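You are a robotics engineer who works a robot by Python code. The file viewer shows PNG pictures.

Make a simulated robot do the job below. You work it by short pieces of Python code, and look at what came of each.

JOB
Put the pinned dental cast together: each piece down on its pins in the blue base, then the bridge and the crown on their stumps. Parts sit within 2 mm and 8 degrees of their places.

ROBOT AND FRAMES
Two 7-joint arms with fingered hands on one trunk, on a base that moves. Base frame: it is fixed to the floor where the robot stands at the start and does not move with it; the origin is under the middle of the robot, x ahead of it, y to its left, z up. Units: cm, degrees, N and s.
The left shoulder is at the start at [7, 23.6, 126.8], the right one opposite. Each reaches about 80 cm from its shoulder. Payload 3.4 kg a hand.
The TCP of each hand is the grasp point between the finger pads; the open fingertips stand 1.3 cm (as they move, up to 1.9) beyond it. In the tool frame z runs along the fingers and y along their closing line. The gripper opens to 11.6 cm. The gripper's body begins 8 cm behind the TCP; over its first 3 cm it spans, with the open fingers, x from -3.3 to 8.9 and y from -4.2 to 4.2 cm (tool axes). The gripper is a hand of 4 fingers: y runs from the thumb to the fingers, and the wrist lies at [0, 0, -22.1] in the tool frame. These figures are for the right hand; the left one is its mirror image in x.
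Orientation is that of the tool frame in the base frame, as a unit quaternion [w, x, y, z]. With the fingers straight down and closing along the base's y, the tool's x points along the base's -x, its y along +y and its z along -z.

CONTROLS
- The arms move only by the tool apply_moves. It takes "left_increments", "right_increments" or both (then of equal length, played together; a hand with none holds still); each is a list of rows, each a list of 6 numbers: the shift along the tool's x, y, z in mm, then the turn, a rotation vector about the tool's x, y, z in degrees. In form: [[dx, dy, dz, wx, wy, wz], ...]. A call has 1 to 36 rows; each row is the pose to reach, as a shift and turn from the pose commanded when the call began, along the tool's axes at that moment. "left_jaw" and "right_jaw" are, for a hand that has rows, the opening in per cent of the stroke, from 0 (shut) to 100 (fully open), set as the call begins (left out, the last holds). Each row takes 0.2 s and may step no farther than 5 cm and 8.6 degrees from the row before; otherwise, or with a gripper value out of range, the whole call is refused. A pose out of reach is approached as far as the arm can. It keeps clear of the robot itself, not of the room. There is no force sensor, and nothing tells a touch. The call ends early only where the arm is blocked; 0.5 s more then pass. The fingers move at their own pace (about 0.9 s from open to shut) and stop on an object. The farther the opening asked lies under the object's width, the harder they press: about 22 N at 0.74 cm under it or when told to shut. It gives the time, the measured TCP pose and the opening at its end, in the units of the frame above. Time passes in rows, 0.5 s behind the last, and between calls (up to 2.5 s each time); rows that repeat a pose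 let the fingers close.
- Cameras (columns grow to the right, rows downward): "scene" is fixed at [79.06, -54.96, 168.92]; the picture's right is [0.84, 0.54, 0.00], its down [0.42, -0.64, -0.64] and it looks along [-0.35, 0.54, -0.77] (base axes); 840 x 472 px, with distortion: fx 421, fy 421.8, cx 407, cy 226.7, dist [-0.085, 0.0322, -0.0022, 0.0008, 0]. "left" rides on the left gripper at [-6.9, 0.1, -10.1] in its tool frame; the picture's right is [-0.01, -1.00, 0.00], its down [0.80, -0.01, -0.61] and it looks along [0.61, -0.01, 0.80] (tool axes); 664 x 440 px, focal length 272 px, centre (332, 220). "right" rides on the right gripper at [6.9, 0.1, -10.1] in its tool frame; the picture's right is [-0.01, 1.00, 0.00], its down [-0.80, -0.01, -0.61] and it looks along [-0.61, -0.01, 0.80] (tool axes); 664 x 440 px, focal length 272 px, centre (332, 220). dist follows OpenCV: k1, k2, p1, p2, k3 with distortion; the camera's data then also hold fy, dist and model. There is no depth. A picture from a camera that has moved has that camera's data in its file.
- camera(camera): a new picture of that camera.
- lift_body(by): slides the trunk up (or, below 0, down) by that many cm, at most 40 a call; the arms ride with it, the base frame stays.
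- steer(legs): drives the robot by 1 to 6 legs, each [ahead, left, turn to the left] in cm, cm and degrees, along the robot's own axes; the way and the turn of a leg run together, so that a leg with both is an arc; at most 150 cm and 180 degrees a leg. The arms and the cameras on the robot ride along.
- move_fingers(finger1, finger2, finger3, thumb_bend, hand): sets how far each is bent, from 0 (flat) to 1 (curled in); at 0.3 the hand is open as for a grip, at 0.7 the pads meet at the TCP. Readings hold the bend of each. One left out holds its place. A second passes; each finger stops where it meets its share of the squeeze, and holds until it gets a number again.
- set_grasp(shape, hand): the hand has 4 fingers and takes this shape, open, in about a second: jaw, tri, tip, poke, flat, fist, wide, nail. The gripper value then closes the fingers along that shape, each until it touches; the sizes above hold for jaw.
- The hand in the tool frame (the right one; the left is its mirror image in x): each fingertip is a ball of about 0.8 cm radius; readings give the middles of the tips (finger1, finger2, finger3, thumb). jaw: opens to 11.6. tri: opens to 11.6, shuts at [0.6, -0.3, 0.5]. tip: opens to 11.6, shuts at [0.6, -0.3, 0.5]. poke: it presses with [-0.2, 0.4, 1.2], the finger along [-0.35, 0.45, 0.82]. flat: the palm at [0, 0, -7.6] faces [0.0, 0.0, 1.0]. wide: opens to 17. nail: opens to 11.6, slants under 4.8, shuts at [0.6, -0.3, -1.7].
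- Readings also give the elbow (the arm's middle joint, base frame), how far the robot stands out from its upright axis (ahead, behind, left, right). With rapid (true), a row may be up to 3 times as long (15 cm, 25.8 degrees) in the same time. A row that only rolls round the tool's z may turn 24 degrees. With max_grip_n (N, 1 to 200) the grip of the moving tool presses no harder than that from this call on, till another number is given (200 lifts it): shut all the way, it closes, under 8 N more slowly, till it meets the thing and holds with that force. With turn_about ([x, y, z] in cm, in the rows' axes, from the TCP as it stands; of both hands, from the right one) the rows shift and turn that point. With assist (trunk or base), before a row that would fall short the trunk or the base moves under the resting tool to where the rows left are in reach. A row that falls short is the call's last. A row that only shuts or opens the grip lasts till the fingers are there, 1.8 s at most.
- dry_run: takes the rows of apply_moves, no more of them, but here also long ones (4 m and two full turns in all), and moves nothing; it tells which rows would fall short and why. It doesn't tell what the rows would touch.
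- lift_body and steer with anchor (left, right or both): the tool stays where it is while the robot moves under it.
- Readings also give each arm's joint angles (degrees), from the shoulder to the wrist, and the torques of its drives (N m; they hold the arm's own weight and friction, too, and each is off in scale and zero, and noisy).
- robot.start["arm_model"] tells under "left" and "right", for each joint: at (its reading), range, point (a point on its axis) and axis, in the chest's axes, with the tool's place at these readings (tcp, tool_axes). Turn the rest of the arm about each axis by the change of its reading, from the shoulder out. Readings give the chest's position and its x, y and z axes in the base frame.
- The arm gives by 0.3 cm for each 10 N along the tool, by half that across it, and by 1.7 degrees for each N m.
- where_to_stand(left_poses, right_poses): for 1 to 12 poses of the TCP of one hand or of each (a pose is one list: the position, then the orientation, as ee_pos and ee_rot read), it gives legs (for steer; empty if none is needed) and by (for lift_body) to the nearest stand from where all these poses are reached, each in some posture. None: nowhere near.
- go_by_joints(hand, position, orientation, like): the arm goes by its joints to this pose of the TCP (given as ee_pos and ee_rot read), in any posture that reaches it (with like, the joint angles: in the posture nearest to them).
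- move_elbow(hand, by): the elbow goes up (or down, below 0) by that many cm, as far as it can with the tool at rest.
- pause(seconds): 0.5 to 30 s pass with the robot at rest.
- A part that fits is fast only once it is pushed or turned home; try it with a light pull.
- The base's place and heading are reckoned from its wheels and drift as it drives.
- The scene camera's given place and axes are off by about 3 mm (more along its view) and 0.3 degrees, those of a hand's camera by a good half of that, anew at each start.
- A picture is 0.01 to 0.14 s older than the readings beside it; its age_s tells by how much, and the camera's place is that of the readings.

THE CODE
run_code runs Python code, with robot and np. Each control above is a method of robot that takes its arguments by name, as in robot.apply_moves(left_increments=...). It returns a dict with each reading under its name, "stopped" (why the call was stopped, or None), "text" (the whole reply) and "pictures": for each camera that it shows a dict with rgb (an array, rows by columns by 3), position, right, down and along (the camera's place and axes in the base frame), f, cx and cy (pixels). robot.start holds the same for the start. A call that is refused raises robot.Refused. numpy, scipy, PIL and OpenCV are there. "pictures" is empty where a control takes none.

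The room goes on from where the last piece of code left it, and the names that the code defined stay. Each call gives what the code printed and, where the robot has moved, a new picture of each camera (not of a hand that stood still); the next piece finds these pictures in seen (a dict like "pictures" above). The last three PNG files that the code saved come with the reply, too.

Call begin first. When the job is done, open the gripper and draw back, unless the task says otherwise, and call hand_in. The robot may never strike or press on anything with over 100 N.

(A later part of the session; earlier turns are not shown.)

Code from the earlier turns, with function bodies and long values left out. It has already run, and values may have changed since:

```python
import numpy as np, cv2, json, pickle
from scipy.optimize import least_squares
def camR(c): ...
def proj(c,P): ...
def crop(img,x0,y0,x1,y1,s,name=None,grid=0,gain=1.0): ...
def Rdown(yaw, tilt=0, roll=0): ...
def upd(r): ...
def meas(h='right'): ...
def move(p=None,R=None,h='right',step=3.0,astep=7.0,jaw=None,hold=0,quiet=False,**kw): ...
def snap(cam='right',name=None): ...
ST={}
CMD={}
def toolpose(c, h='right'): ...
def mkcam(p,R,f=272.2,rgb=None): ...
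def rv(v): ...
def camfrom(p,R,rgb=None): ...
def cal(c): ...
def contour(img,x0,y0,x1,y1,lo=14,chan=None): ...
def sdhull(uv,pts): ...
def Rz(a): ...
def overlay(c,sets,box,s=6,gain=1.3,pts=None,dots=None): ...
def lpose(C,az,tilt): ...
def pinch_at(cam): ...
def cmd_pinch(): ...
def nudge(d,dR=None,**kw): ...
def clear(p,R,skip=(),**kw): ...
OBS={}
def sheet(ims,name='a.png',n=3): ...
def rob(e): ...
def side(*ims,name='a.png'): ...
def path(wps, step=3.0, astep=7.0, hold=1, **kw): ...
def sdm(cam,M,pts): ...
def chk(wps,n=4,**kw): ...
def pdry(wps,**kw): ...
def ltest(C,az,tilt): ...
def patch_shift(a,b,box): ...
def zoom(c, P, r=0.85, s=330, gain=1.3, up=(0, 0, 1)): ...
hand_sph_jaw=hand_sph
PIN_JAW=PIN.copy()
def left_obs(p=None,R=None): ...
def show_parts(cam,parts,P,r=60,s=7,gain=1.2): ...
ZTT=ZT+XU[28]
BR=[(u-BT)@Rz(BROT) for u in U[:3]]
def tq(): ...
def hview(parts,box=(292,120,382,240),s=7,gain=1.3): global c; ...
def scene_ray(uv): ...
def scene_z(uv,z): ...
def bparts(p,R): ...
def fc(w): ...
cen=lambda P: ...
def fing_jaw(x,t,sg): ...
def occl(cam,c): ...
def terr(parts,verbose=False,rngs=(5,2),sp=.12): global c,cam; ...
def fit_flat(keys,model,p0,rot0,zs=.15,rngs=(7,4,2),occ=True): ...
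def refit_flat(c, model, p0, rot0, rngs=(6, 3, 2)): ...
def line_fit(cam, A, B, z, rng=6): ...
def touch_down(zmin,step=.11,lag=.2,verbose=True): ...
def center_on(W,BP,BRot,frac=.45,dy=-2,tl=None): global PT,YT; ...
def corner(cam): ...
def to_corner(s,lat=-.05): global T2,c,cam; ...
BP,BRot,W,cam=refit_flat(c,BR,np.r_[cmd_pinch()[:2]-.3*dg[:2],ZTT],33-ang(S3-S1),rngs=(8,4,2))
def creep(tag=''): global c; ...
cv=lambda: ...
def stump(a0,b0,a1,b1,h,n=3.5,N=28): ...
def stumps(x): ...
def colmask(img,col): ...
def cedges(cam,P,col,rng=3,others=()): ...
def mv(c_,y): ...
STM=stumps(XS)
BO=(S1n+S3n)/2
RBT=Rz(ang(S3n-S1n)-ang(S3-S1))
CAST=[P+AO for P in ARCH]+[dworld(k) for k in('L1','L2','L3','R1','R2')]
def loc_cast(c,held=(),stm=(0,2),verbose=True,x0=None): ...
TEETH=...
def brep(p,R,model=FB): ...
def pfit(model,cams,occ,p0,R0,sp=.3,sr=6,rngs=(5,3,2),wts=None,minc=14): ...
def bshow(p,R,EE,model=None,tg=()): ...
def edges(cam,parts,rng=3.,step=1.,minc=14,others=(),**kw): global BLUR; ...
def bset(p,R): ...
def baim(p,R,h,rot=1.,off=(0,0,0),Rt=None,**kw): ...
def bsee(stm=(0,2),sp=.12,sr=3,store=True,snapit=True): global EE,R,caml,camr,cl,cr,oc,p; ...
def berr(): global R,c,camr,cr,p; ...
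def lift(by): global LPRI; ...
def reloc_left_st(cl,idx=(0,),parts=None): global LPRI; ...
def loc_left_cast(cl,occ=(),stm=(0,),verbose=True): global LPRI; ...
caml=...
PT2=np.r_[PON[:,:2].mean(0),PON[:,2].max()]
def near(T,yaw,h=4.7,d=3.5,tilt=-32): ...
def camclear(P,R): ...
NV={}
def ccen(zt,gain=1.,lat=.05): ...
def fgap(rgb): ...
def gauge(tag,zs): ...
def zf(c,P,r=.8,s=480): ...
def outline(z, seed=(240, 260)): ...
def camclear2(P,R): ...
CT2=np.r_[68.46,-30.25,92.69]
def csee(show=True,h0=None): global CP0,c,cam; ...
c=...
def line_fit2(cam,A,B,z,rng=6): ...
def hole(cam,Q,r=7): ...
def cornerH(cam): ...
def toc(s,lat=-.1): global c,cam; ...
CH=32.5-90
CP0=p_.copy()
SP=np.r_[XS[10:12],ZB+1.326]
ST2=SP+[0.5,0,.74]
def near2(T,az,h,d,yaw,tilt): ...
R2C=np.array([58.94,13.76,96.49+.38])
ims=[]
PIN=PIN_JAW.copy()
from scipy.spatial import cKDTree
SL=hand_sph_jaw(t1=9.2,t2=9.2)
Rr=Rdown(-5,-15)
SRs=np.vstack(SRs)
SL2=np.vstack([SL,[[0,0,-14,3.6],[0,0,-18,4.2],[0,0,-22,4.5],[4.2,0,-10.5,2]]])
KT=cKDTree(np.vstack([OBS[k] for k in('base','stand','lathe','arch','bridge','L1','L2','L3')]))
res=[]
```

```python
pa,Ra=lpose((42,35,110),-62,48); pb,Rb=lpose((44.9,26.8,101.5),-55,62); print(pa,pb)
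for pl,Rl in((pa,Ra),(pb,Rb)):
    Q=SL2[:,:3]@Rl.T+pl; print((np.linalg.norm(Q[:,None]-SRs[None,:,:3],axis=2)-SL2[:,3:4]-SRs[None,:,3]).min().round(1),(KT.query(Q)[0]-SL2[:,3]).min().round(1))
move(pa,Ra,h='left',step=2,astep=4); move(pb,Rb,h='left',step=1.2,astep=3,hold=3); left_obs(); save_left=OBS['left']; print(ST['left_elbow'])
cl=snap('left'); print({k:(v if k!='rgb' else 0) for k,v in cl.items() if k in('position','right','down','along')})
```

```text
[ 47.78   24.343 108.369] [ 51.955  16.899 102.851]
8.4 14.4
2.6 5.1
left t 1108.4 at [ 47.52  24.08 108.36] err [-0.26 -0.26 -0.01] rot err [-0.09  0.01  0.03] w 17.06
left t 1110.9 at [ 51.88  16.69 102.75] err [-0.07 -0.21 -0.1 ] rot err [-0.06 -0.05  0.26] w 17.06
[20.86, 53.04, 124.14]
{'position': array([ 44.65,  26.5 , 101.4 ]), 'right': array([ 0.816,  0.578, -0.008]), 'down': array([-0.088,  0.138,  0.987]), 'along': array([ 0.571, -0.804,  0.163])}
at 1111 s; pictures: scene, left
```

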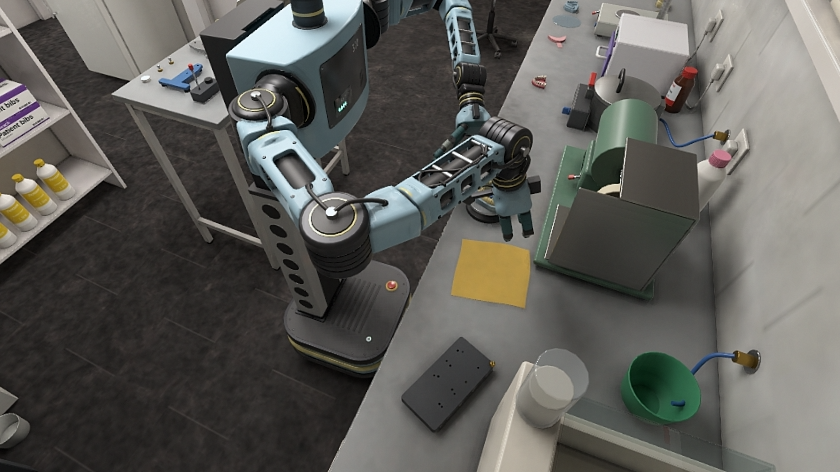

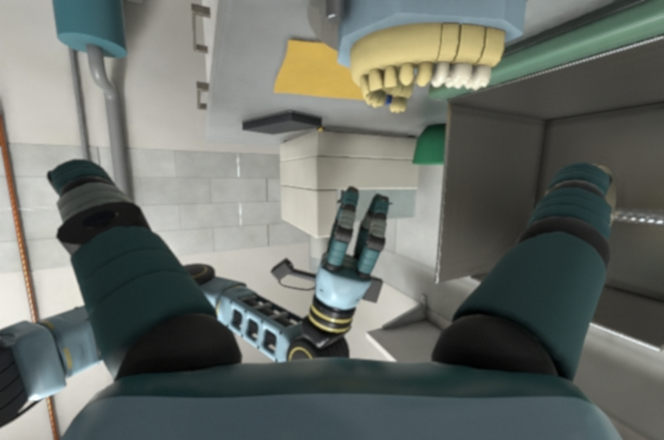

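```python
pL,RL=toolpose(cl,'left'); L0=(cl['position'].copy(),camR(cl))
BRW=[P@RBT.T+BO for P in BR]
def fit_left(cl,L0,extra=()):
    mk=lambda x: mkcam(L0[0]+x[:3],rv(x[3:])@L0[1],272.2,cl['rgb']); x=np.zeros(6); ct=contour(cl['rgb'],335,2,520,125)
    for tol,rng in((6,6),(4,4),(2,2.5),(1.2,2)):
        cam=mk(x); sd,nn=sdm(cam,CAST,ct); ok=(np.abs(sd)<tol)&((nn*ct[:,2:]).sum(1)>.92)
        E=[edges(cam,[P],rng,1.,others=BRW[:i]+BRW[i+1:]+TEETH[:1]) for i,P in enumerate(BRW)]
        f=lambda x: np.concatenate([.25*rob(sdm(mk(x),CAST,ct[ok])[0]/.4)]+[.5*rob(sdhull(proj(mk(x),P),e)[0]/.35) for P,e in zip(BRW,E) if len(e)]+[x[:3]/.15,x[3:]/.2])
        s=least_squares(f,x,x_scale=.1,max_nfev=12); x=s.x
    print(ok.sum(),[len(e) for e in E],x.round(2)); cam=mk(x); cam['E']=np.vstack([ct[ok]]+E); return cam
caml=fit_left(cl,L0)
overlay(caml,BRW+[STM[2],TEETH[1],TEETH[2]],(340,15,515,125),8,gain=1.1,pts=caml['E']).rotate(180).save('a.png')
```

```text
Traceback (most recent call last):
  File "code259", line 1, in <module>
    pL,RL=toolpose(cl,'left'); L0=(cl['position'].copy(),camR(cl))
          ~~~~~~~~^^^^^^^^^^^
  File "code15", line 12, in toolpose
    MP_,MR_=(MP,MR) if h=='right' else (MPL,MRL)
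                                        ^^^
NameError: name 'MPL' is not defined
at 1111 s; pictures: none, as the robot has not moved
```

```python
L0=(cl['position'].copy(),camR(cl))
BRW=[P@RBT.T+BO for P in BR]
def fit_left(cl,L0,extra=()):
    mk=lambda x: mkcam(L0[0]+x[:3],rv(x[3:])@L0[1],272.2,cl['rgb']); x=np.zeros(6); ct=contour(cl['rgb'],335,2,520,125)
    for tol,rng in((6,6),(4,4),(2,2.5),(1.2,2)):
        cam=mk(x); sd,nn=sdm(cam,CAST,ct); ok=(np.abs(sd)<tol)&((nn*ct[:,2:]).sum(1)>.92)
        E=[edges(cam,[P],rng,1.,others=BRW[:i]+BRW[i+1:]+TEETH[:1]) for i,P in enumerate(BRW)]
        f=lambda x: np.concatenate([.25*rob(sdm(mk(x),CAST,ct[ok])[0]/.4)]+[.5*rob(sdhull(proj(mk(x),P),e)[0]/.35) for P,e in zip(BRW,E) if len(e)]+[x[:3]/.15,x[3:]/.2])
        s=least_squares(f,x,x_scale=.1,max_nfev=12); x=s.x
    print(ok.sum(),[len(e) for e in E],x.round(2)); cam=mk(x); cam['E']=np.vstack([ct[ok]]+E); return cam
caml=fit_left(cl,L0)
overlay(caml,BRW+[STM[2],TEETH[1],TEETH[2]],(340,15,515,125),8,gain=1.1,pts=caml['E']).rotate(180).save('a.png')
```

```text
210 [53, 33, 24] [-0.02  0.09  0.07 -0.08  0.21  0.12]
at 1111 s; pictures: a.png
```

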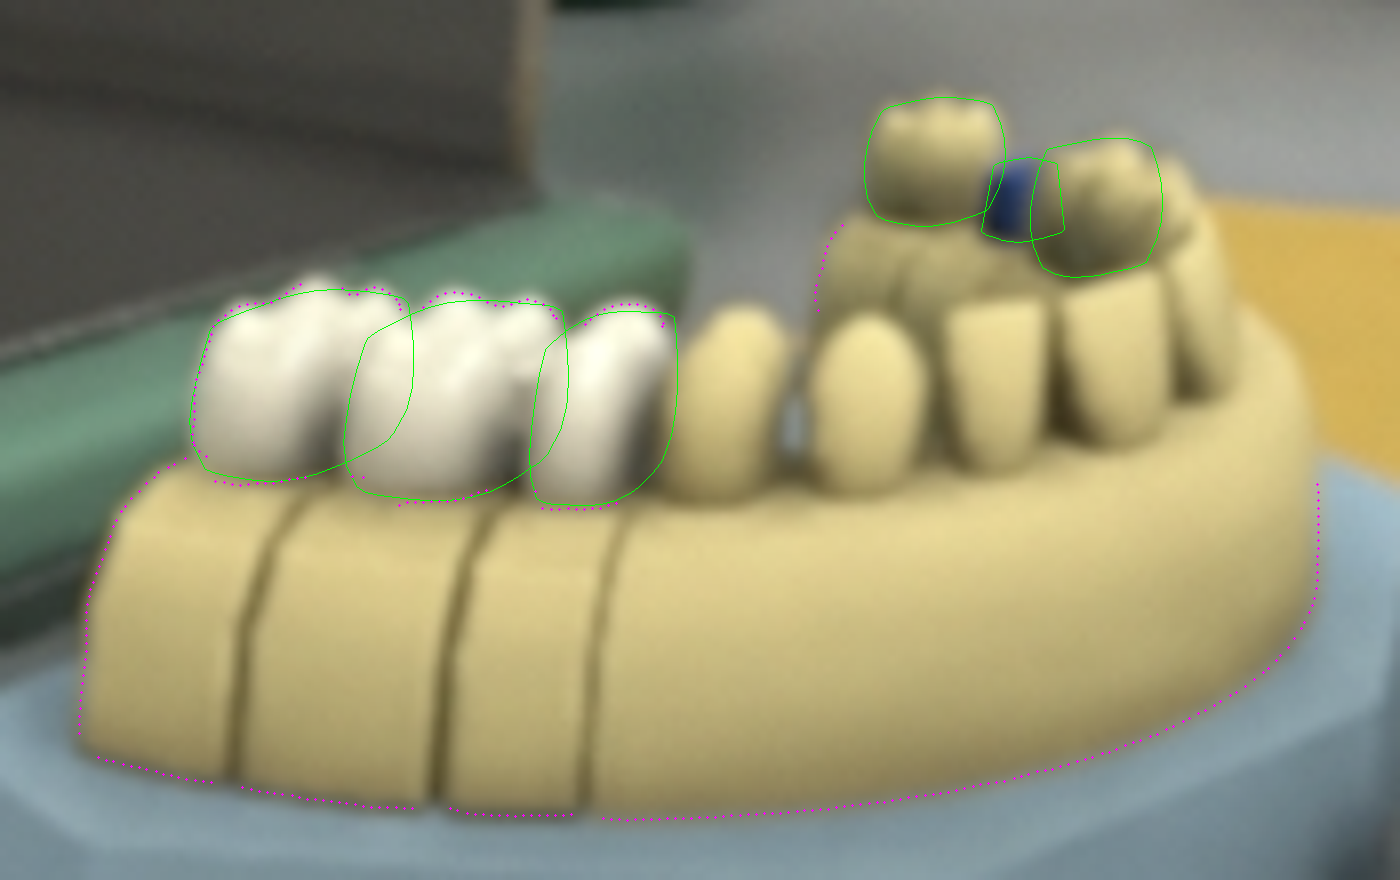

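```python
LPRI=(caml['position'].copy(),camR(caml)); LREF2=caml
RG=Rdown(32.5,-15)
cur=(cmd_pinch(),CMD['right'][1])
W=[(np.array([72,-16,99.]),RG),(CP0+[0,0,3.5],RG),(CP0+[0,0,2.2],RG)]
chk([cur]+W+[(CP0+[0,0,.62],RG)],n=3,t1=1.8,t2=1.8); pdry(W,step=2)
```

```text
[ 69.2  -7.8 101.4] {}
[ 72. -16.  99.] {}
[ 73.7 -18.6  97.2] {}
[ 75.5 -21.1  95.5] {'crown': 2.19, 'tray': 2.49}
[ 75.5 -21.1  94.8] {'crown': 1.73, 'tray': 1.87}
[ 75.5 -21.1  94.2] {'crown': 1.22, 'tray': 1.28}
[ 75.5 -21.1  93.4] {'crown': 0.73, 'tray': 0.72, 'table': 2.23}
[ 75.5 -21.1  92.6] {'crown': 0.53, 'tray': 0.21, 'table': 1.44}
14 every row is in reach | right fingertips at the last pose, as now bent (base frame): [[74.4, -19.7, 94.2], [77.5, -17.7, 95.2], [79.4, -20.7, 95.2], [76.2, -22.6, 94.2]]
at 1111 s; pictures: scene
```

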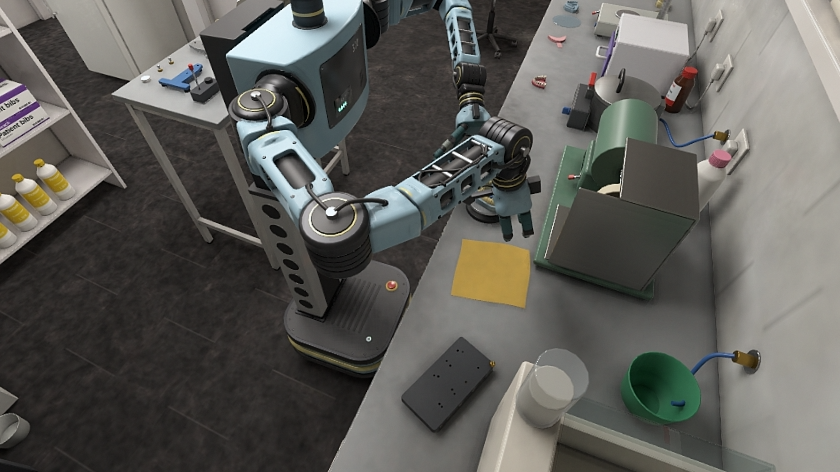

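```python
path(W[:2],step=2,astep=5); path(W[2:],step=.5,hold=3)
def jerr(hb,show=False):
    p_,h_,e=csee(show); tgt=p_+[0,0,hb]+cam['tR']@[0,-.03,.12]; d=tgt-pinch_at(cam); print('   to go (fwd,left,up)',(d@Rz(32.5)).round(3)); return d
d=jerr(1.4); nudge(d,step=.3,hold=3,quiet=True)
d=jerr(.85); nudge(d*[.7,.7,1],step=.2,hold=3,quiet=True)
d=jerr(.64,True); T,_=cornerH(cam); print('crown s,lat',((CP0-T)@Rz(32.5)).round(2), c['right_tips'].tolist())
```

```text
t 1114.8 err [-0.1  -0.27 -0.01] w 1.88 [76.3, 63.5, -85.0, 85.1, 83.8, -67.2, -87.0]
t 1116.0 err [-0.02 -0.03 -0.02] w 1.88 [74.9, 62.7, -85.4, 84.2, 83.3, -65.6, -87.1]
crown [ 75.549 -21.168  91.958] rel pinch (fwd,left,up) [ 0.051 -0.069 -2.185] yaw 32.5 70
   to go (fwd,left,up) [ 0.082 -0.098 -0.901]
crown [ 75.445 -21.082  91.958] rel pinch (fwd,left,up) [ 0.045  0.036 -1.446] yaw 32.5 81
   to go (fwd,left,up) [ 0.076  0.006 -0.712]
crown [ 75.554 -21.187  91.958] rel pinch (fwd,left,up) [ 0.05  -0.033 -0.635] yaw 32.5 77
   to go (fwd,left,up) [ 0.081 -0.063 -0.112]
crown s,lat [-0.57  0.01  0.  ] [[1.92, 1.9, 0.5], [-1.83, 1.79, 0.49], [-1.96, -1.82, 0.59], [1.97, -1.76, 0.44]]
at 1119 s; pictures: scene, right, a.png
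```

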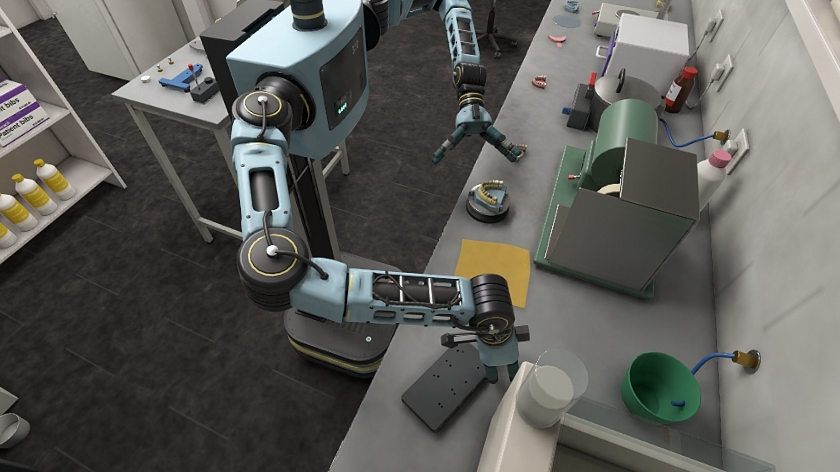

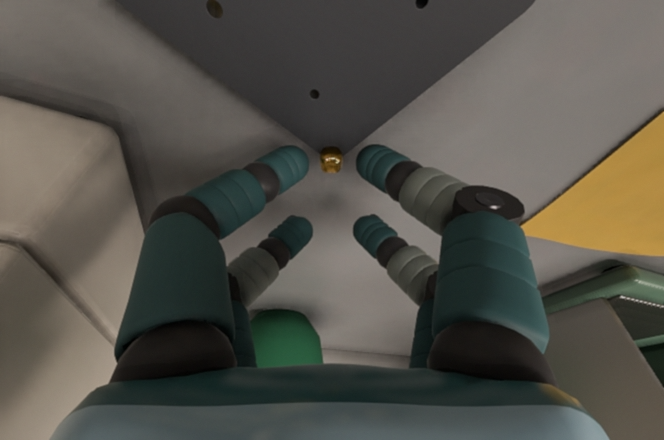

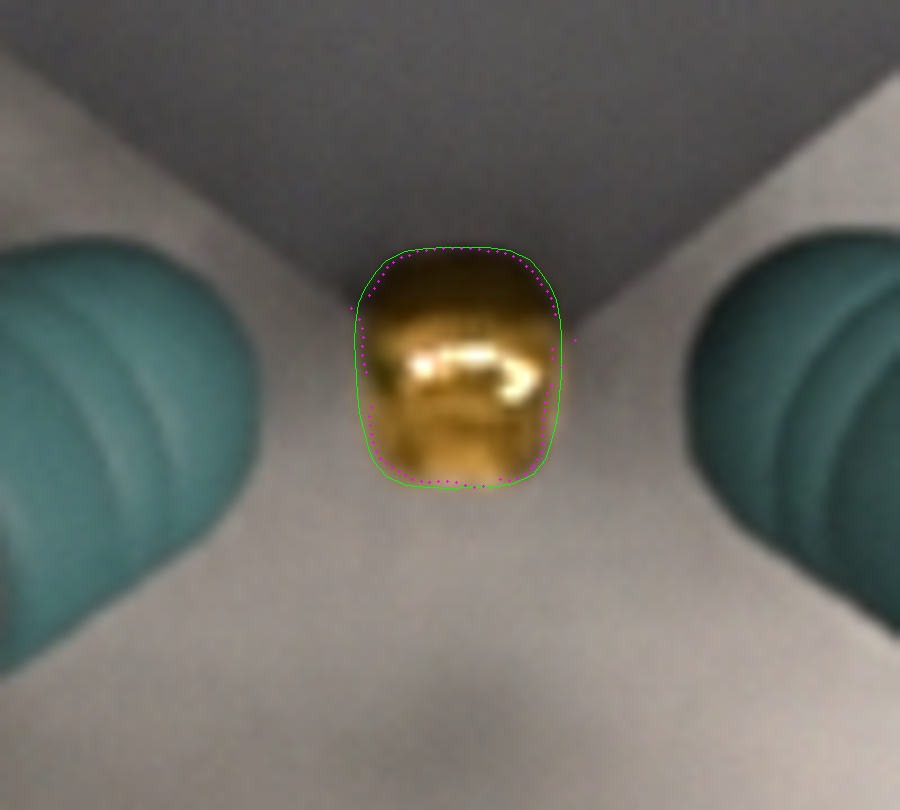

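```python
print((cmd_pinch()[2]-ZTT).round(3))
nudge(Rz(32.5)@[.04,-.05,-.12],step=.12,hold=4,quiet=True)
d=jerr(.64,True); print((cmd_pinch()[2]-ZTT).round(3), (meas('right')[0]+meas('right')[1]@PIN)[2]-ZTT)
```

```text
0.587
crown [ 75.454 -21.094  91.958] rel pinch (fwd,left,up) [-0.086  0.064 -0.501] yaw 32.5 79
   to go (fwd,left,up) [-0.055  0.034  0.022]
0.467 0.5114001067492211
at 1120 s; pictures: scene, a.png
```

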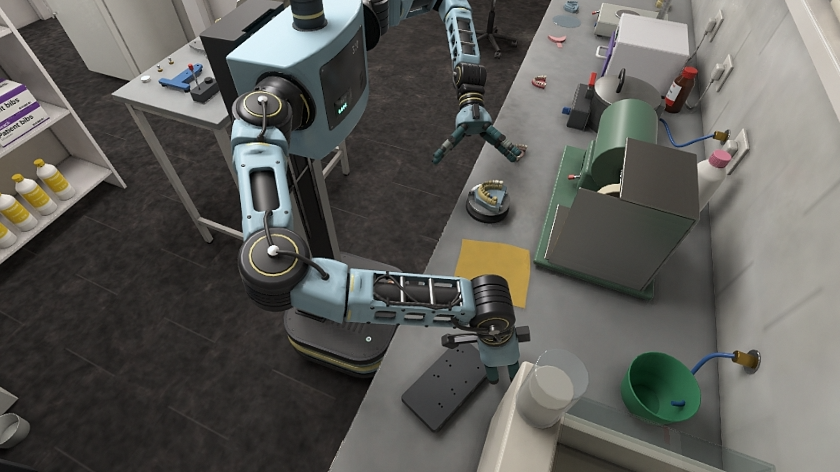

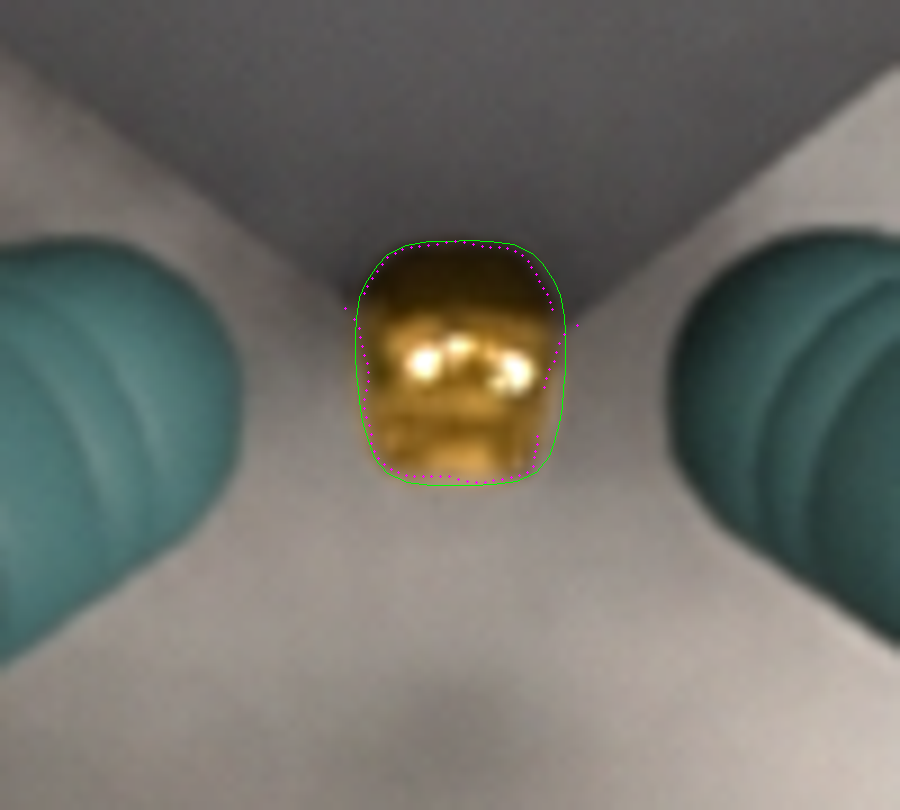

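```python
lift(.04); p_,h_,e=csee(False); c_pre=c; cam_pre=cam; p_pre=p_
move(jaw=0,hold=8,max_grip_n=7); c_shut=snap('right'); print(c_shut['right_tips'].tolist())
side(*[crop(k['rgb'],297,125,367,195,10,gain=1.5) for k in(c_pre,c_shut)],name='a.png')
```

```text
lift 0.04 chest dz 0.41 t 1120.9 None
crown [ 75.467 -21.106  91.958] rel pinch (fwd,left,up) [-0.086  0.06  -0.522] yaw 32.5 80
right t 1123.2 at [ 77.   -20.24  93.48] err [-0.13 -0.    0.02] rot err [0.11 0.19 0.08] w 0.13
[[1.83, 1.17, 0.47], [-1.85, 0.49, 0.35], [-1.93, -0.77, 0.39], [1.91, -1.01, 0.46]]
at 1123 s; pictures: scene, right, a.png
```

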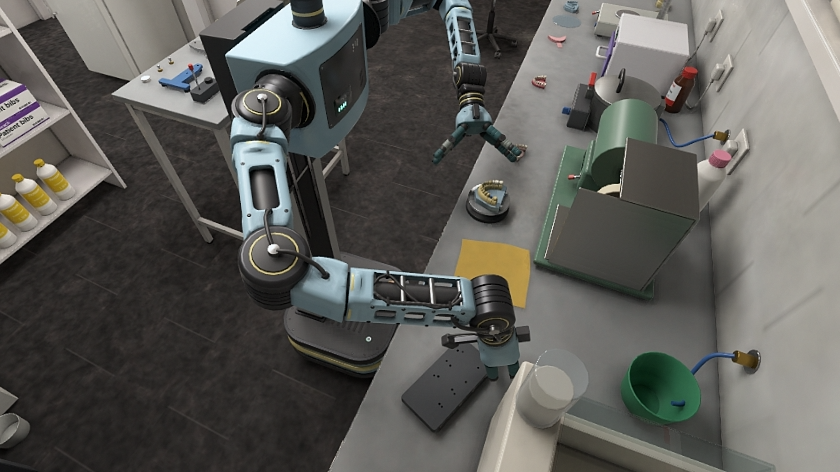

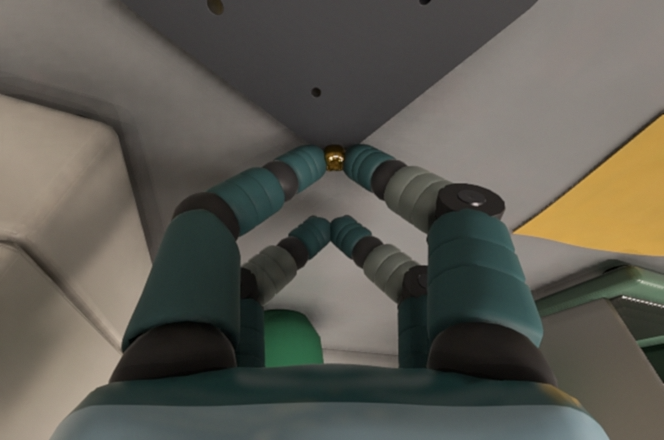

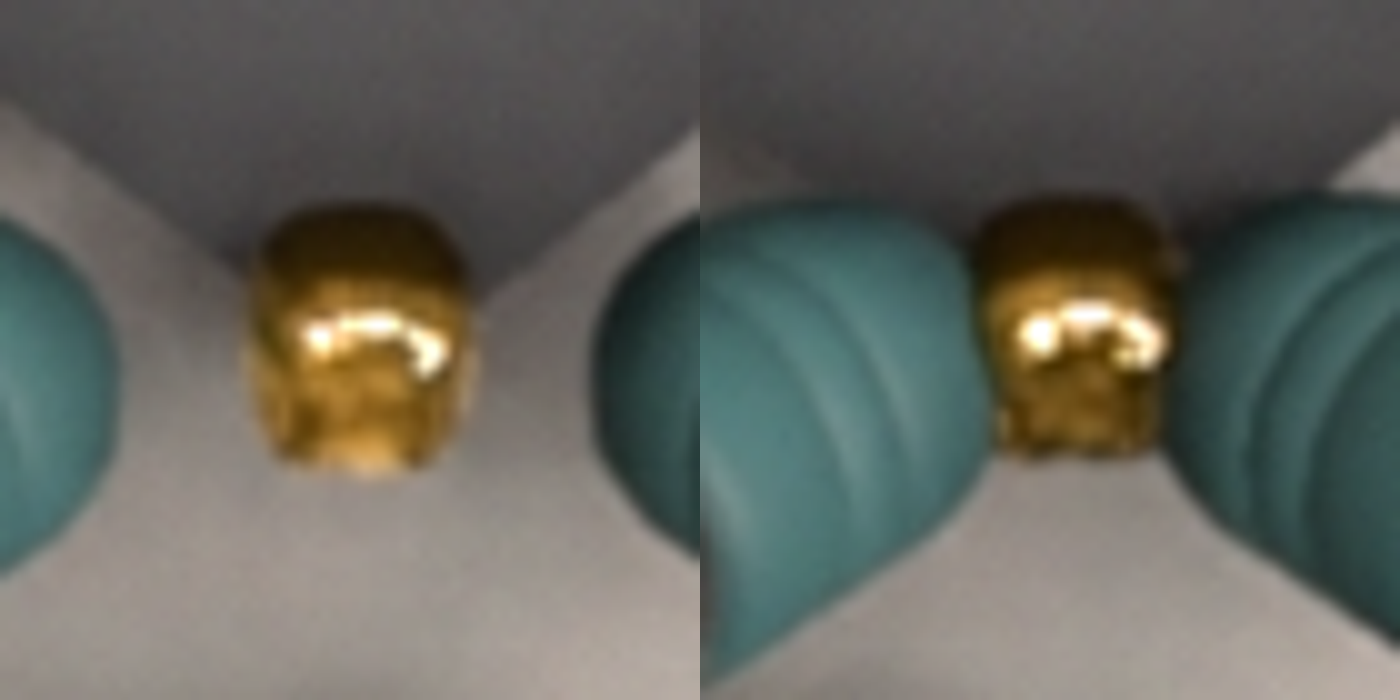

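```python
PB=(326,145,344,171); ims=[c_shut['rgb']]
nudge([0,0,.3],step=.1,hold=3,quiet=True); c=snap('right'); ims.append(c['rgb']); s_=patch_shift(c_shut['rgb'],c['rgb'],PB); print(s_.round(2),pinch_at(cal(c)).round(2))
if abs(s_).max()<1.5:
    nudge([0,0,.4],step=.15,hold=5,quiet=True); c=snap('right'); ims.append(c['rgb']); s_=patch_shift(c_shut['rgb'],c['rgb'],PB); print(s_.round(2),pinch_at(cal(c)).round(2))
side(*[crop(k,310,135,360,185,9,gain=1.5) for k in ims],name='a.png')
```

```text
[ 0.28 -0.39] [ 75.54 -21.22  92.8 ]
[ 0.25 -0.46] [ 75.57 -21.2   93.21]
at 1126 s; pictures: scene, right, a.png
```

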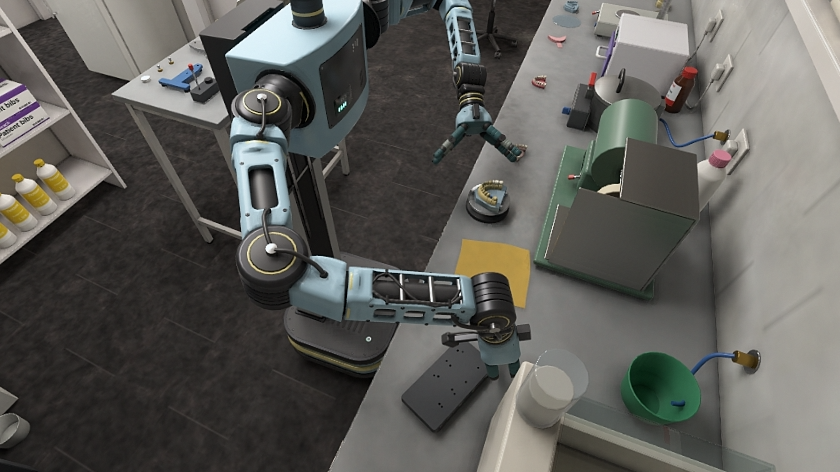

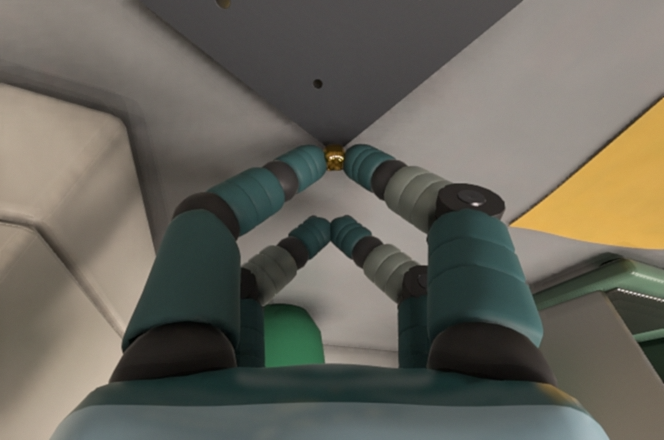

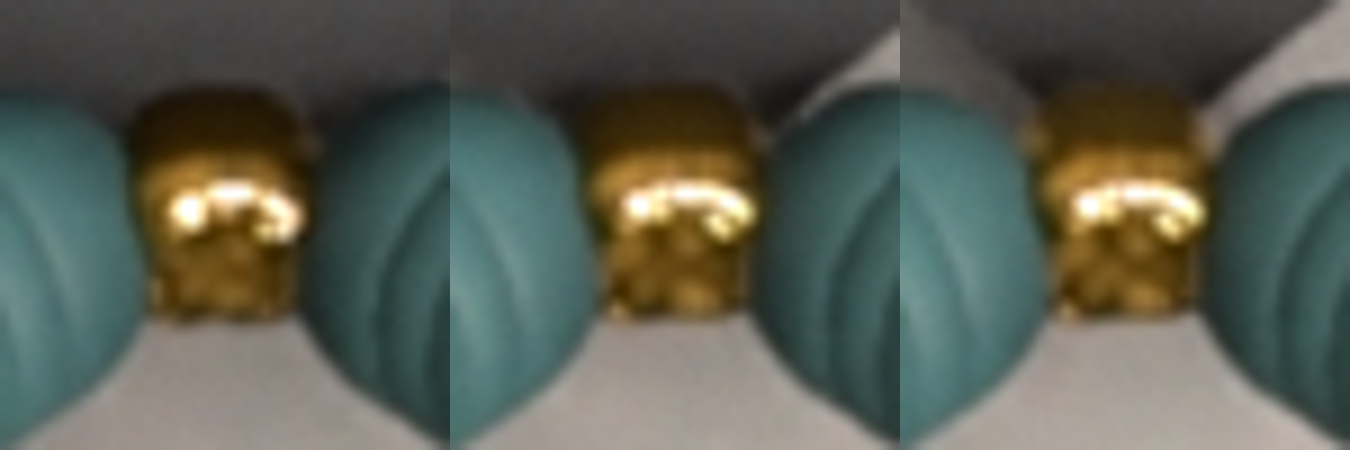

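```python
c_lift=c
HP=(p_pre-cam_pre['tp'])@cam_pre['tR']; HR=cam_pre['tR'].T@Rz(CH); print(HP)
cur=(cmd_pinch(),CMD['right'][1])
W=[(np.r_[cur[0][:2],93.9],RG),(np.array([73.5,-15,93.7]),Rdown(27,-15)),(np.array([69,-5,92.]),Rdown(12,-15)),(np.array([65,2.5,92.]),Rdown(-5,-15)),(np.array([64.2,5,99.3]),Rdown(-5,-15)),(np.array([60.5,10.5,99.2]),Rdown(-5,-15)),(SP+[0,0,2.4],Rdown(-5,-15))]
chk([cur]+W,n=4,t1=1.2,t2=.8,skip=('crown',)); pdry(W,step=2.5)
```

```text
[2.118 0.059 1.002]
[ 75.7 -21.2  93.4] {'tray': 0.4, 'table': 2.27}
[ 75.7 -21.2  93.7] {'tray': 0.62}
[ 75.7 -21.2  93.9] {'tray': 0.86}
[ 75.  -19.1  93.8] {'tray': 0.83}
[ 74.2 -17.1  93.8] {'tray': 2.13}
[ 73.5 -15.   93.7] {}
[ 72.  -11.7  93.1] {'table': 2.0}
[70.5 -8.3 92.6] {'table': 1.43}
[69. -5. 92.] {'table': 0.86}
[67.7 -2.5 92. ] {'table': 0.86}
[66.3  0.  92. ] {'table': 0.86}
[65.   2.5 92. ] {'table': 0.86}
[64.7  3.3 94.4] {}
[64.5  4.2 96.9] {}
[64.2  5.  99.3] {}
[63.   6.8 99.3] {}
[61.7  8.7 99.2] {}
[60.5 10.5 99.2] {'R2': 2.03}
[59.6 11.6 99.1] {'R2': 0.92, 'R1': 1.94, 'arch': 2.17}
[58.8 12.7 99. ] {'R2': 0.6, 'R1': 1.06, 'arch': 1.24}
[57.9 13.8 98.9] {'R2': 0.95, 'R1': 1.21, 'arch': 0.9}
22 every row is in reach | right fingertips at the last pose, as now bent (base frame): [[57.9, 14.9, 98.9], [61.5, 13.9, 100.0], [61.4, 12.6, 100.0], [57.7, 12.7, 98.9]]
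at 1126 s; pictures: scene
```

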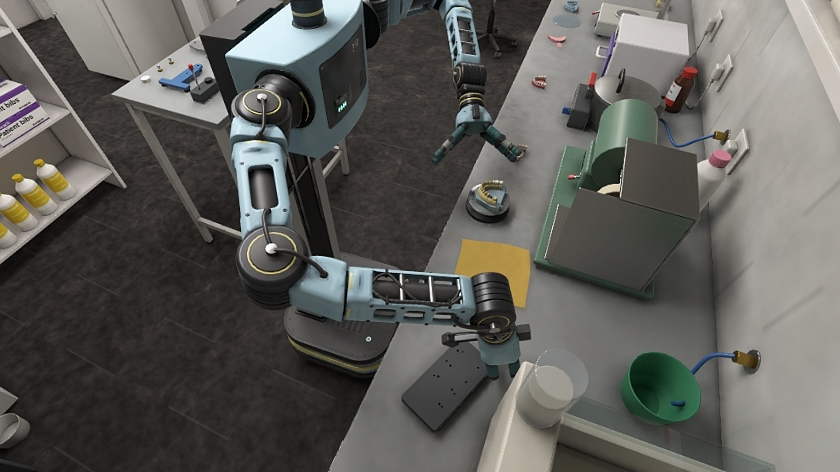

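```python
ims=[c_lift['rgb']]
for w in W[:4]:
    path([w],step=.7,astep=2,hold=2); c=snap('right'); ims.append(c['rgb']); s_=patch_shift(ims[-2],c['rgb'],PB); print(s_.round(2),c['right_tips'][[0,3]].tolist())
    if abs(s_).max()>2: break
side(*[crop(k,315,135,355,180,7,gain=1.5) for k in ims],name='a.png')
```

```text
t 1127.1 err [-0.14 -0.03 -0.01] w 0.13 [73.7, 62.3, -84.6, 83.4, 82.8, -65.1, -87.4]
[-0.08 -0.09] [[1.83, 1.17, 0.47], [1.91, -1.01, 0.46]]
t 1129.7 err [-0.11  0.01 -0.06] w 0.1 [73.3, 58.3, -85.0, 91.0, 75.6, -66.7, -68.9]
[ 0.27 -1.02] [[1.83, 1.17, 0.47], [1.91, -1.01, 0.46]]
t 1133.5 err [-0.09  0.08  0.13] w 0.1 [72.3, 46.2, -87.8, 97.3, 63.8, -72.6, -33.5]
[ 0.06 -1.62] [[1.83, 1.17, 0.47], [1.91, -1.01, 0.46]]
t 1137.1 err [-0.14  0.06  0.21] w 0.1 [73.0, 33.3, -89.1, 97.2, 59.4, -82.0, -4.9]
[ 0.18 -0.18] [[1.83, 1.17, 0.47], [1.91, -1.01, 0.46]]
at 1137 s; pictures: scene, right, a.png
```

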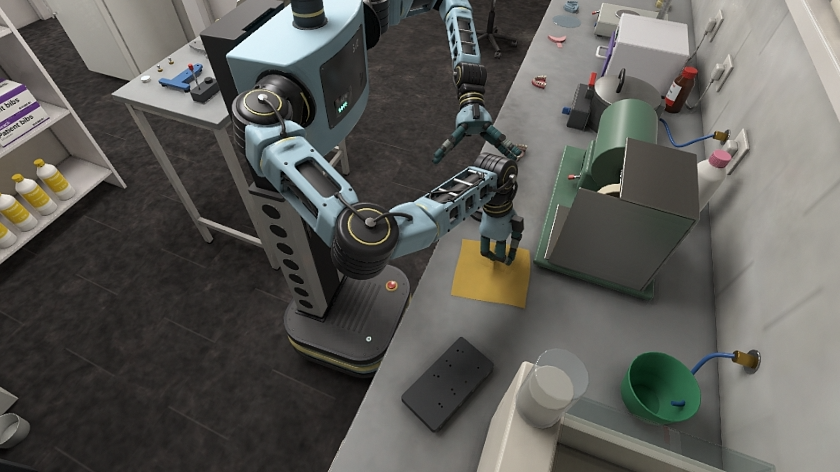

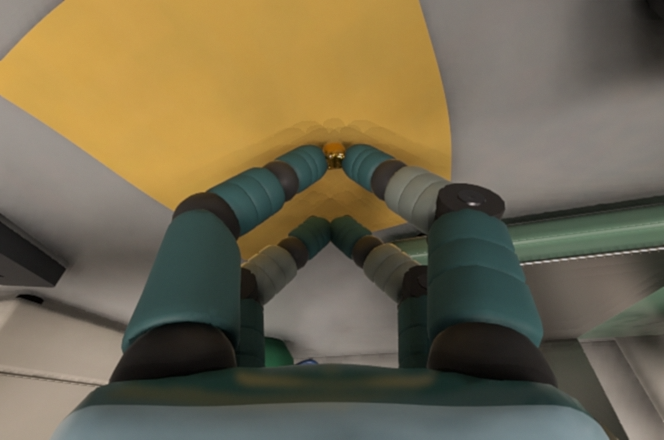

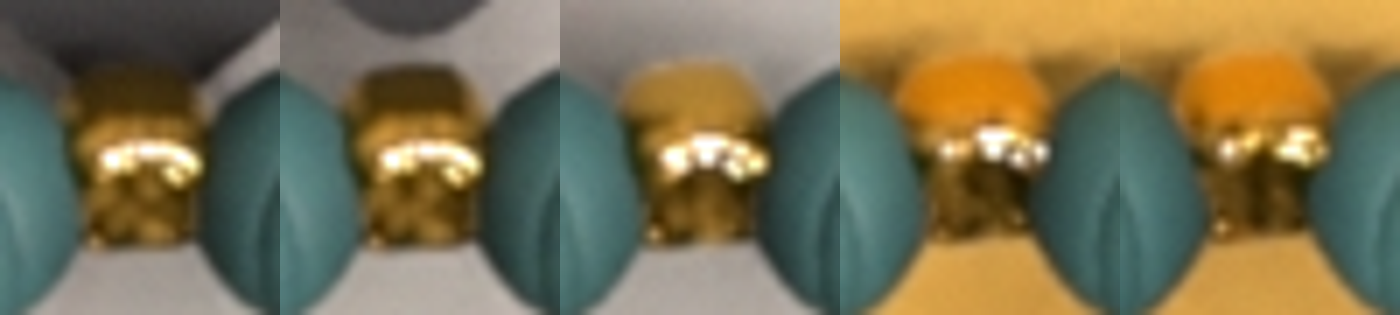

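```python
PB=(325,141,345,170); ims=[c['rgb']]; t0=ST['time']
move(hold=10,quiet=True); c=snap('right'); ims.append(c['rgb']); print(ST['time']-t0,patch_shift(ims[0],c['rgb'],PB).round(2))
nudge([0,0,1.],step=.5,hold=0,quiet=True); nudge([0,0,-1.],step=.5,hold=2,quiet=True); c=snap('right'); ims.append(c['rgb']); print(ST['time']-t0,patch_shift(ims[0],c['rgb'],PB).round(2))
nudge([1,-1,0],step=.5,hold=0,quiet=True); nudge([-1,1,0],step=.5,hold=2,quiet=True); c=snap('right'); ims.append(c['rgb']); print(ST['time']-t0,patch_shift(ims[0],c['rgb'],PB).round(2))
side(*[crop(k,315,135,355,180,9,gain=1.3) for k in ims],name='a.png')
```

```text
2.300000000000182 [-0.03 -0.01]
4.100000000000136 [-0.04 -0.02]
6.2000000000000455 [-0.05 -0.09]
at 1143 s; pictures: scene, a.png
```

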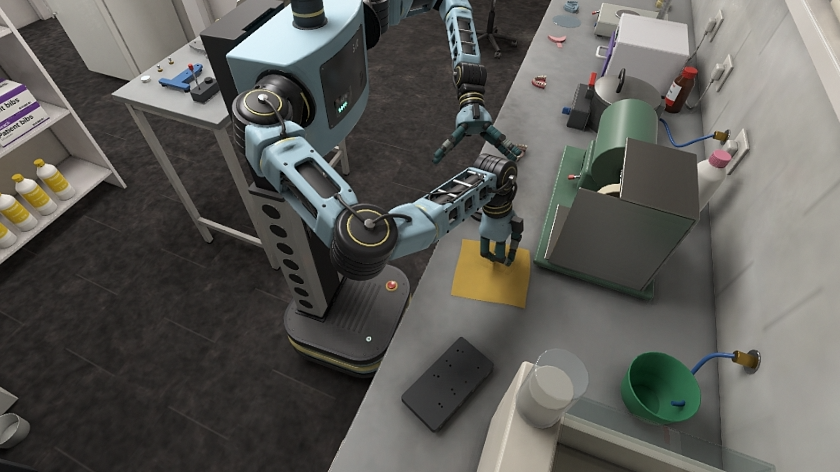

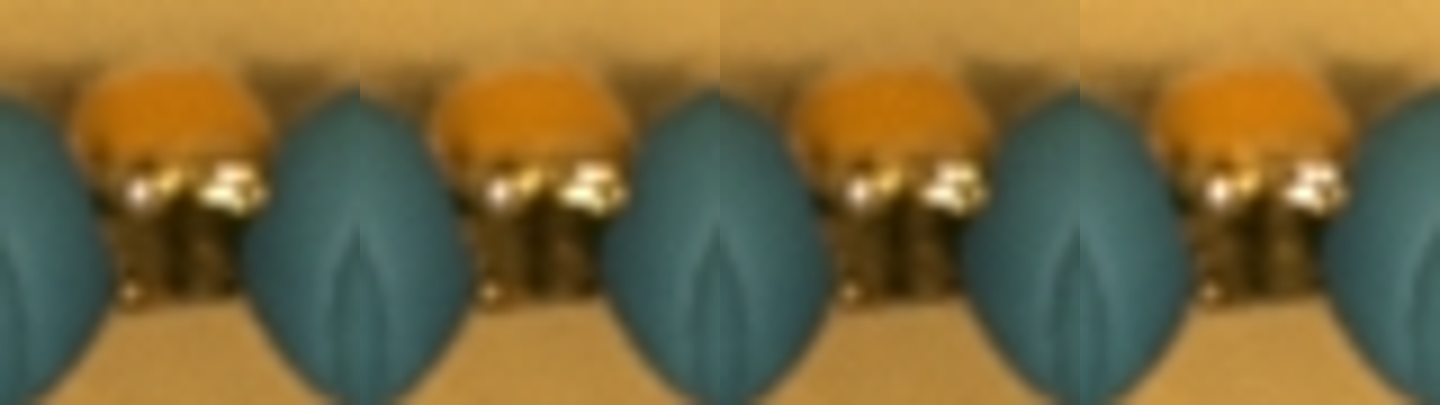

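```python
ims=[c['rgb']]; RI=Rdown(-5,-15)
for w in [(np.array([64.6,3.8,95.5]),RI),(np.array([64.2,5,99.4]),RI),(np.array([60.5,10.5,99.4]),RI),(SP+[0,0,2.8],RI)]:
    path([w],step=.7,hold=2); c=snap('right'); ims.append(c['rgb']); s_=patch_shift(ims[-2],c['rgb'],(325,152,345,170)); print(s_.round(2))
    if abs(s_).max()>1.3: break
side(*[crop(k,315,135,355,180,7,gain=1.3) for k in ims],name='a.png')
cl=snap('left'); crop(cl['rgb'],345,80,445,150,10,gain=1.1).rotate(180).save('b.png')
```

```text
t 1145.0 err [-0.12 -0.01 -0.15] w 0.1 [75.2, 31.8, -86.3, 98.6, 61.7, -86.7, -4.2]
[ 0.02 -0.17]
t 1146.8 err [-0.09 -0.17 -0.11] w 0.09 [79.4, 30.2, -84.8, 99.1, 65.7, -90.5, -3.5]
[0.13 0.04]
t 1149.3 err [-0.01 -0.11 -0.2 ] w 0.09 [79.0, 20.0, -85.0, 97.0, 64.6, -93.7, 3.9]
[0.05 0.08]
t 1151.0 err [-0.14 -0.02 -0.12] w 0.09 [78.5, 13.4, -85.3, 94.9, 63.9, -95.4, 8.1]
[-0.07 -0.05]
at 1151 s; pictures: scene, right, a.png, b.png
```

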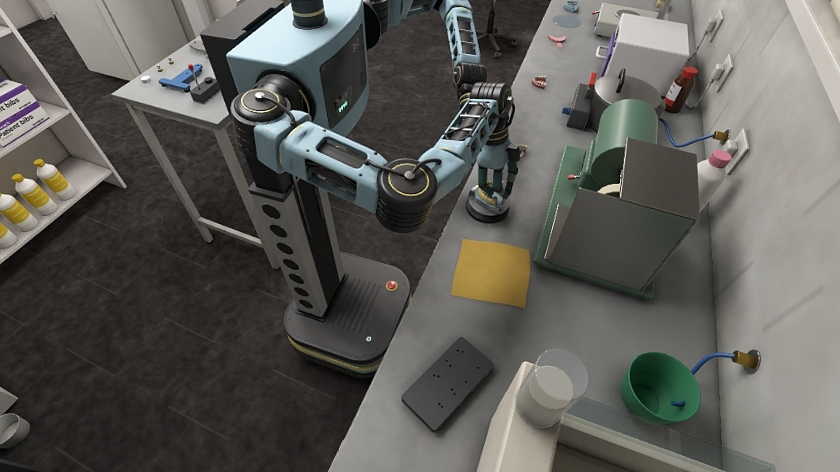

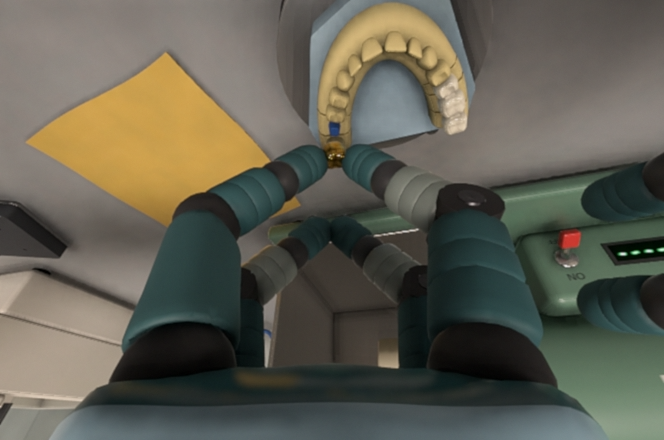

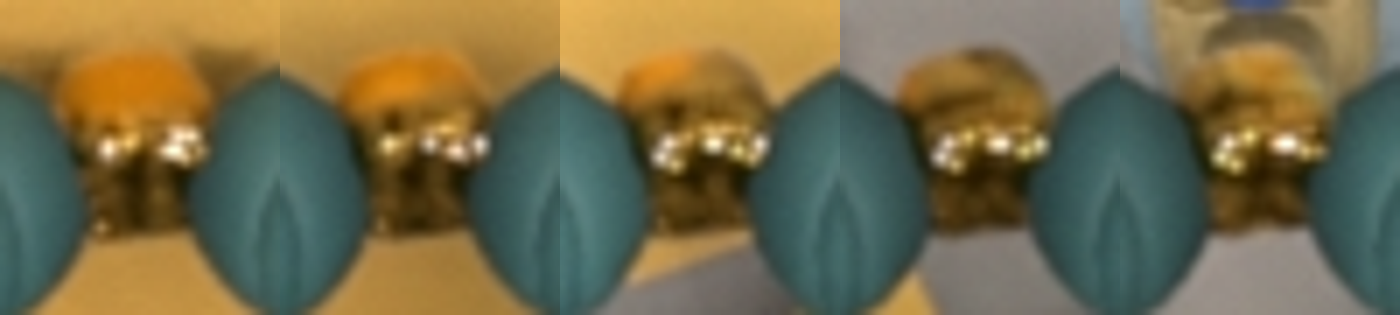

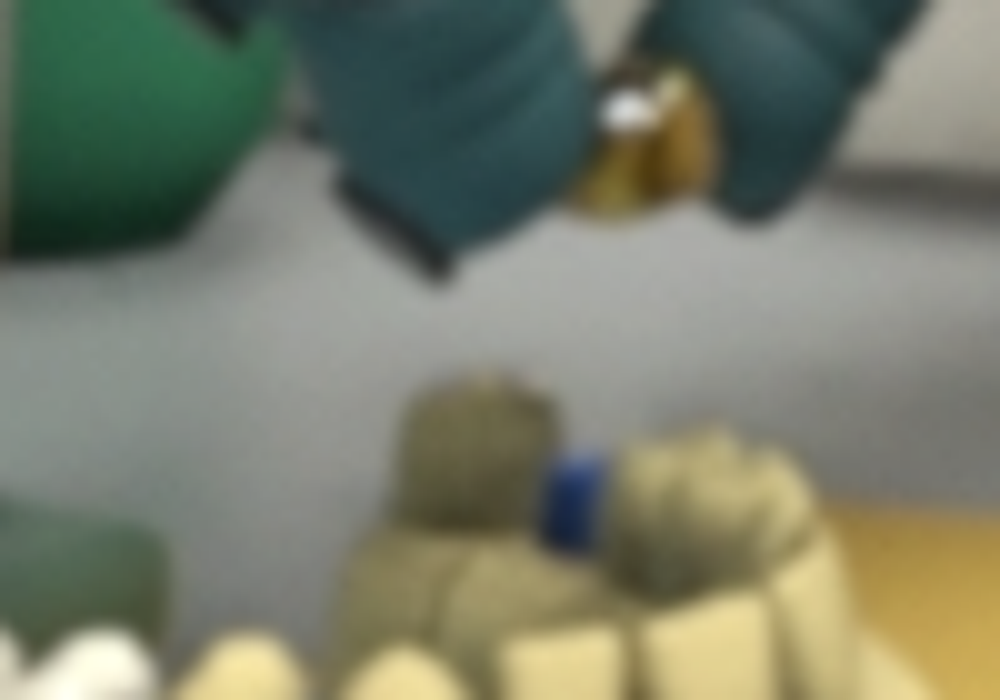

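```python
c_grey=ims[3]; cr=c
def crown(q,N=32):
    t=np.linspace(0,2*np.pi,N,endpoint=False)+np.pi/N; c_,s_=np.cos(t),np.sin(t); n=q[13]; r=(np.abs(c_)**n+np.abs(s_)**n)**(-1/n); out=[]
    for z,a,b in zip((0,.12,.28,.45,.58),q[:5],q[5:10]): out.append(np.c_[a*r*c_,b*r*s_,np.full(N,z)])
    out.append(np.array([[i*q[10],j*q[11],q[12]] for i in(-1,1) for j in(-1,1)])); return np.vstack(out)
q0=np.array([.42,.47,.497,.48,.44, .45,.48,.495,.50,.48, .26,.28,.75,3.3])
KS=['c63','c-27','c-117','c63lo','c-27lo','c-117lo','c-27n','c63n']; CP_=np.array([[68.5,-30.38,ZTT]]*6+[[68.46,-30.22,ZTT]]*2); TPk=[toolpose(NV[k]) for k in KS]
w=np.r_[q0,-27,-27,np.zeros(3*8)]
cm=lambda w,i: camfrom(TPk[i][0]+w[16+3*i:19+3*i],TPk[i][1],NV[KS[i]]['rgb']); md=lambda w,i: crown(w[:14])@Rz(w[14+(i>5)]).T+CP_[i]
for rng in(8,5,3,2):
    E=[edges(cm(w,i),[md(w,i)],rng,1.5,minc=8) for i in range(8)]; E=[e[e[:,1]>4] for e in E]
    f=lambda w:np.concatenate([.5*rob(sdhull(proj(cm(w,i),md(w,i)),E[i])[0]/.5) for i in range(8)]+[w[16:]/.08,(w[:13]-q0[:13])/.02,[(w[13]-3.3)/.3],(w[14:16]+27)/4])
    w=least_squares(f,w,x_scale=.1,max_nfev=10).x
print(w[:16].round(3)); QC=w[:14].copy()
ims=[]
for i in range(8):
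    u=proj(cm(w,i),CP_[i]+[0,0,.37])[0].astype(int); ims.append(np.array(overlay(cm(w,i),[md(w,i)],(u[0]-36,max(0,u[1]-36),u[0]+36,max(0,u[1]-36)+72),5,gain=1.8,pts=E[i])))
sheet(ims,'a.png',4)
```

```text
[  0.428   0.486   0.475   0.453   0.441   0.469   0.465   0.472   0.469   0.464   0.287   0.33    0.776   2.978 -25.149 -29.367]
at 1151 s; pictures: a.png
```

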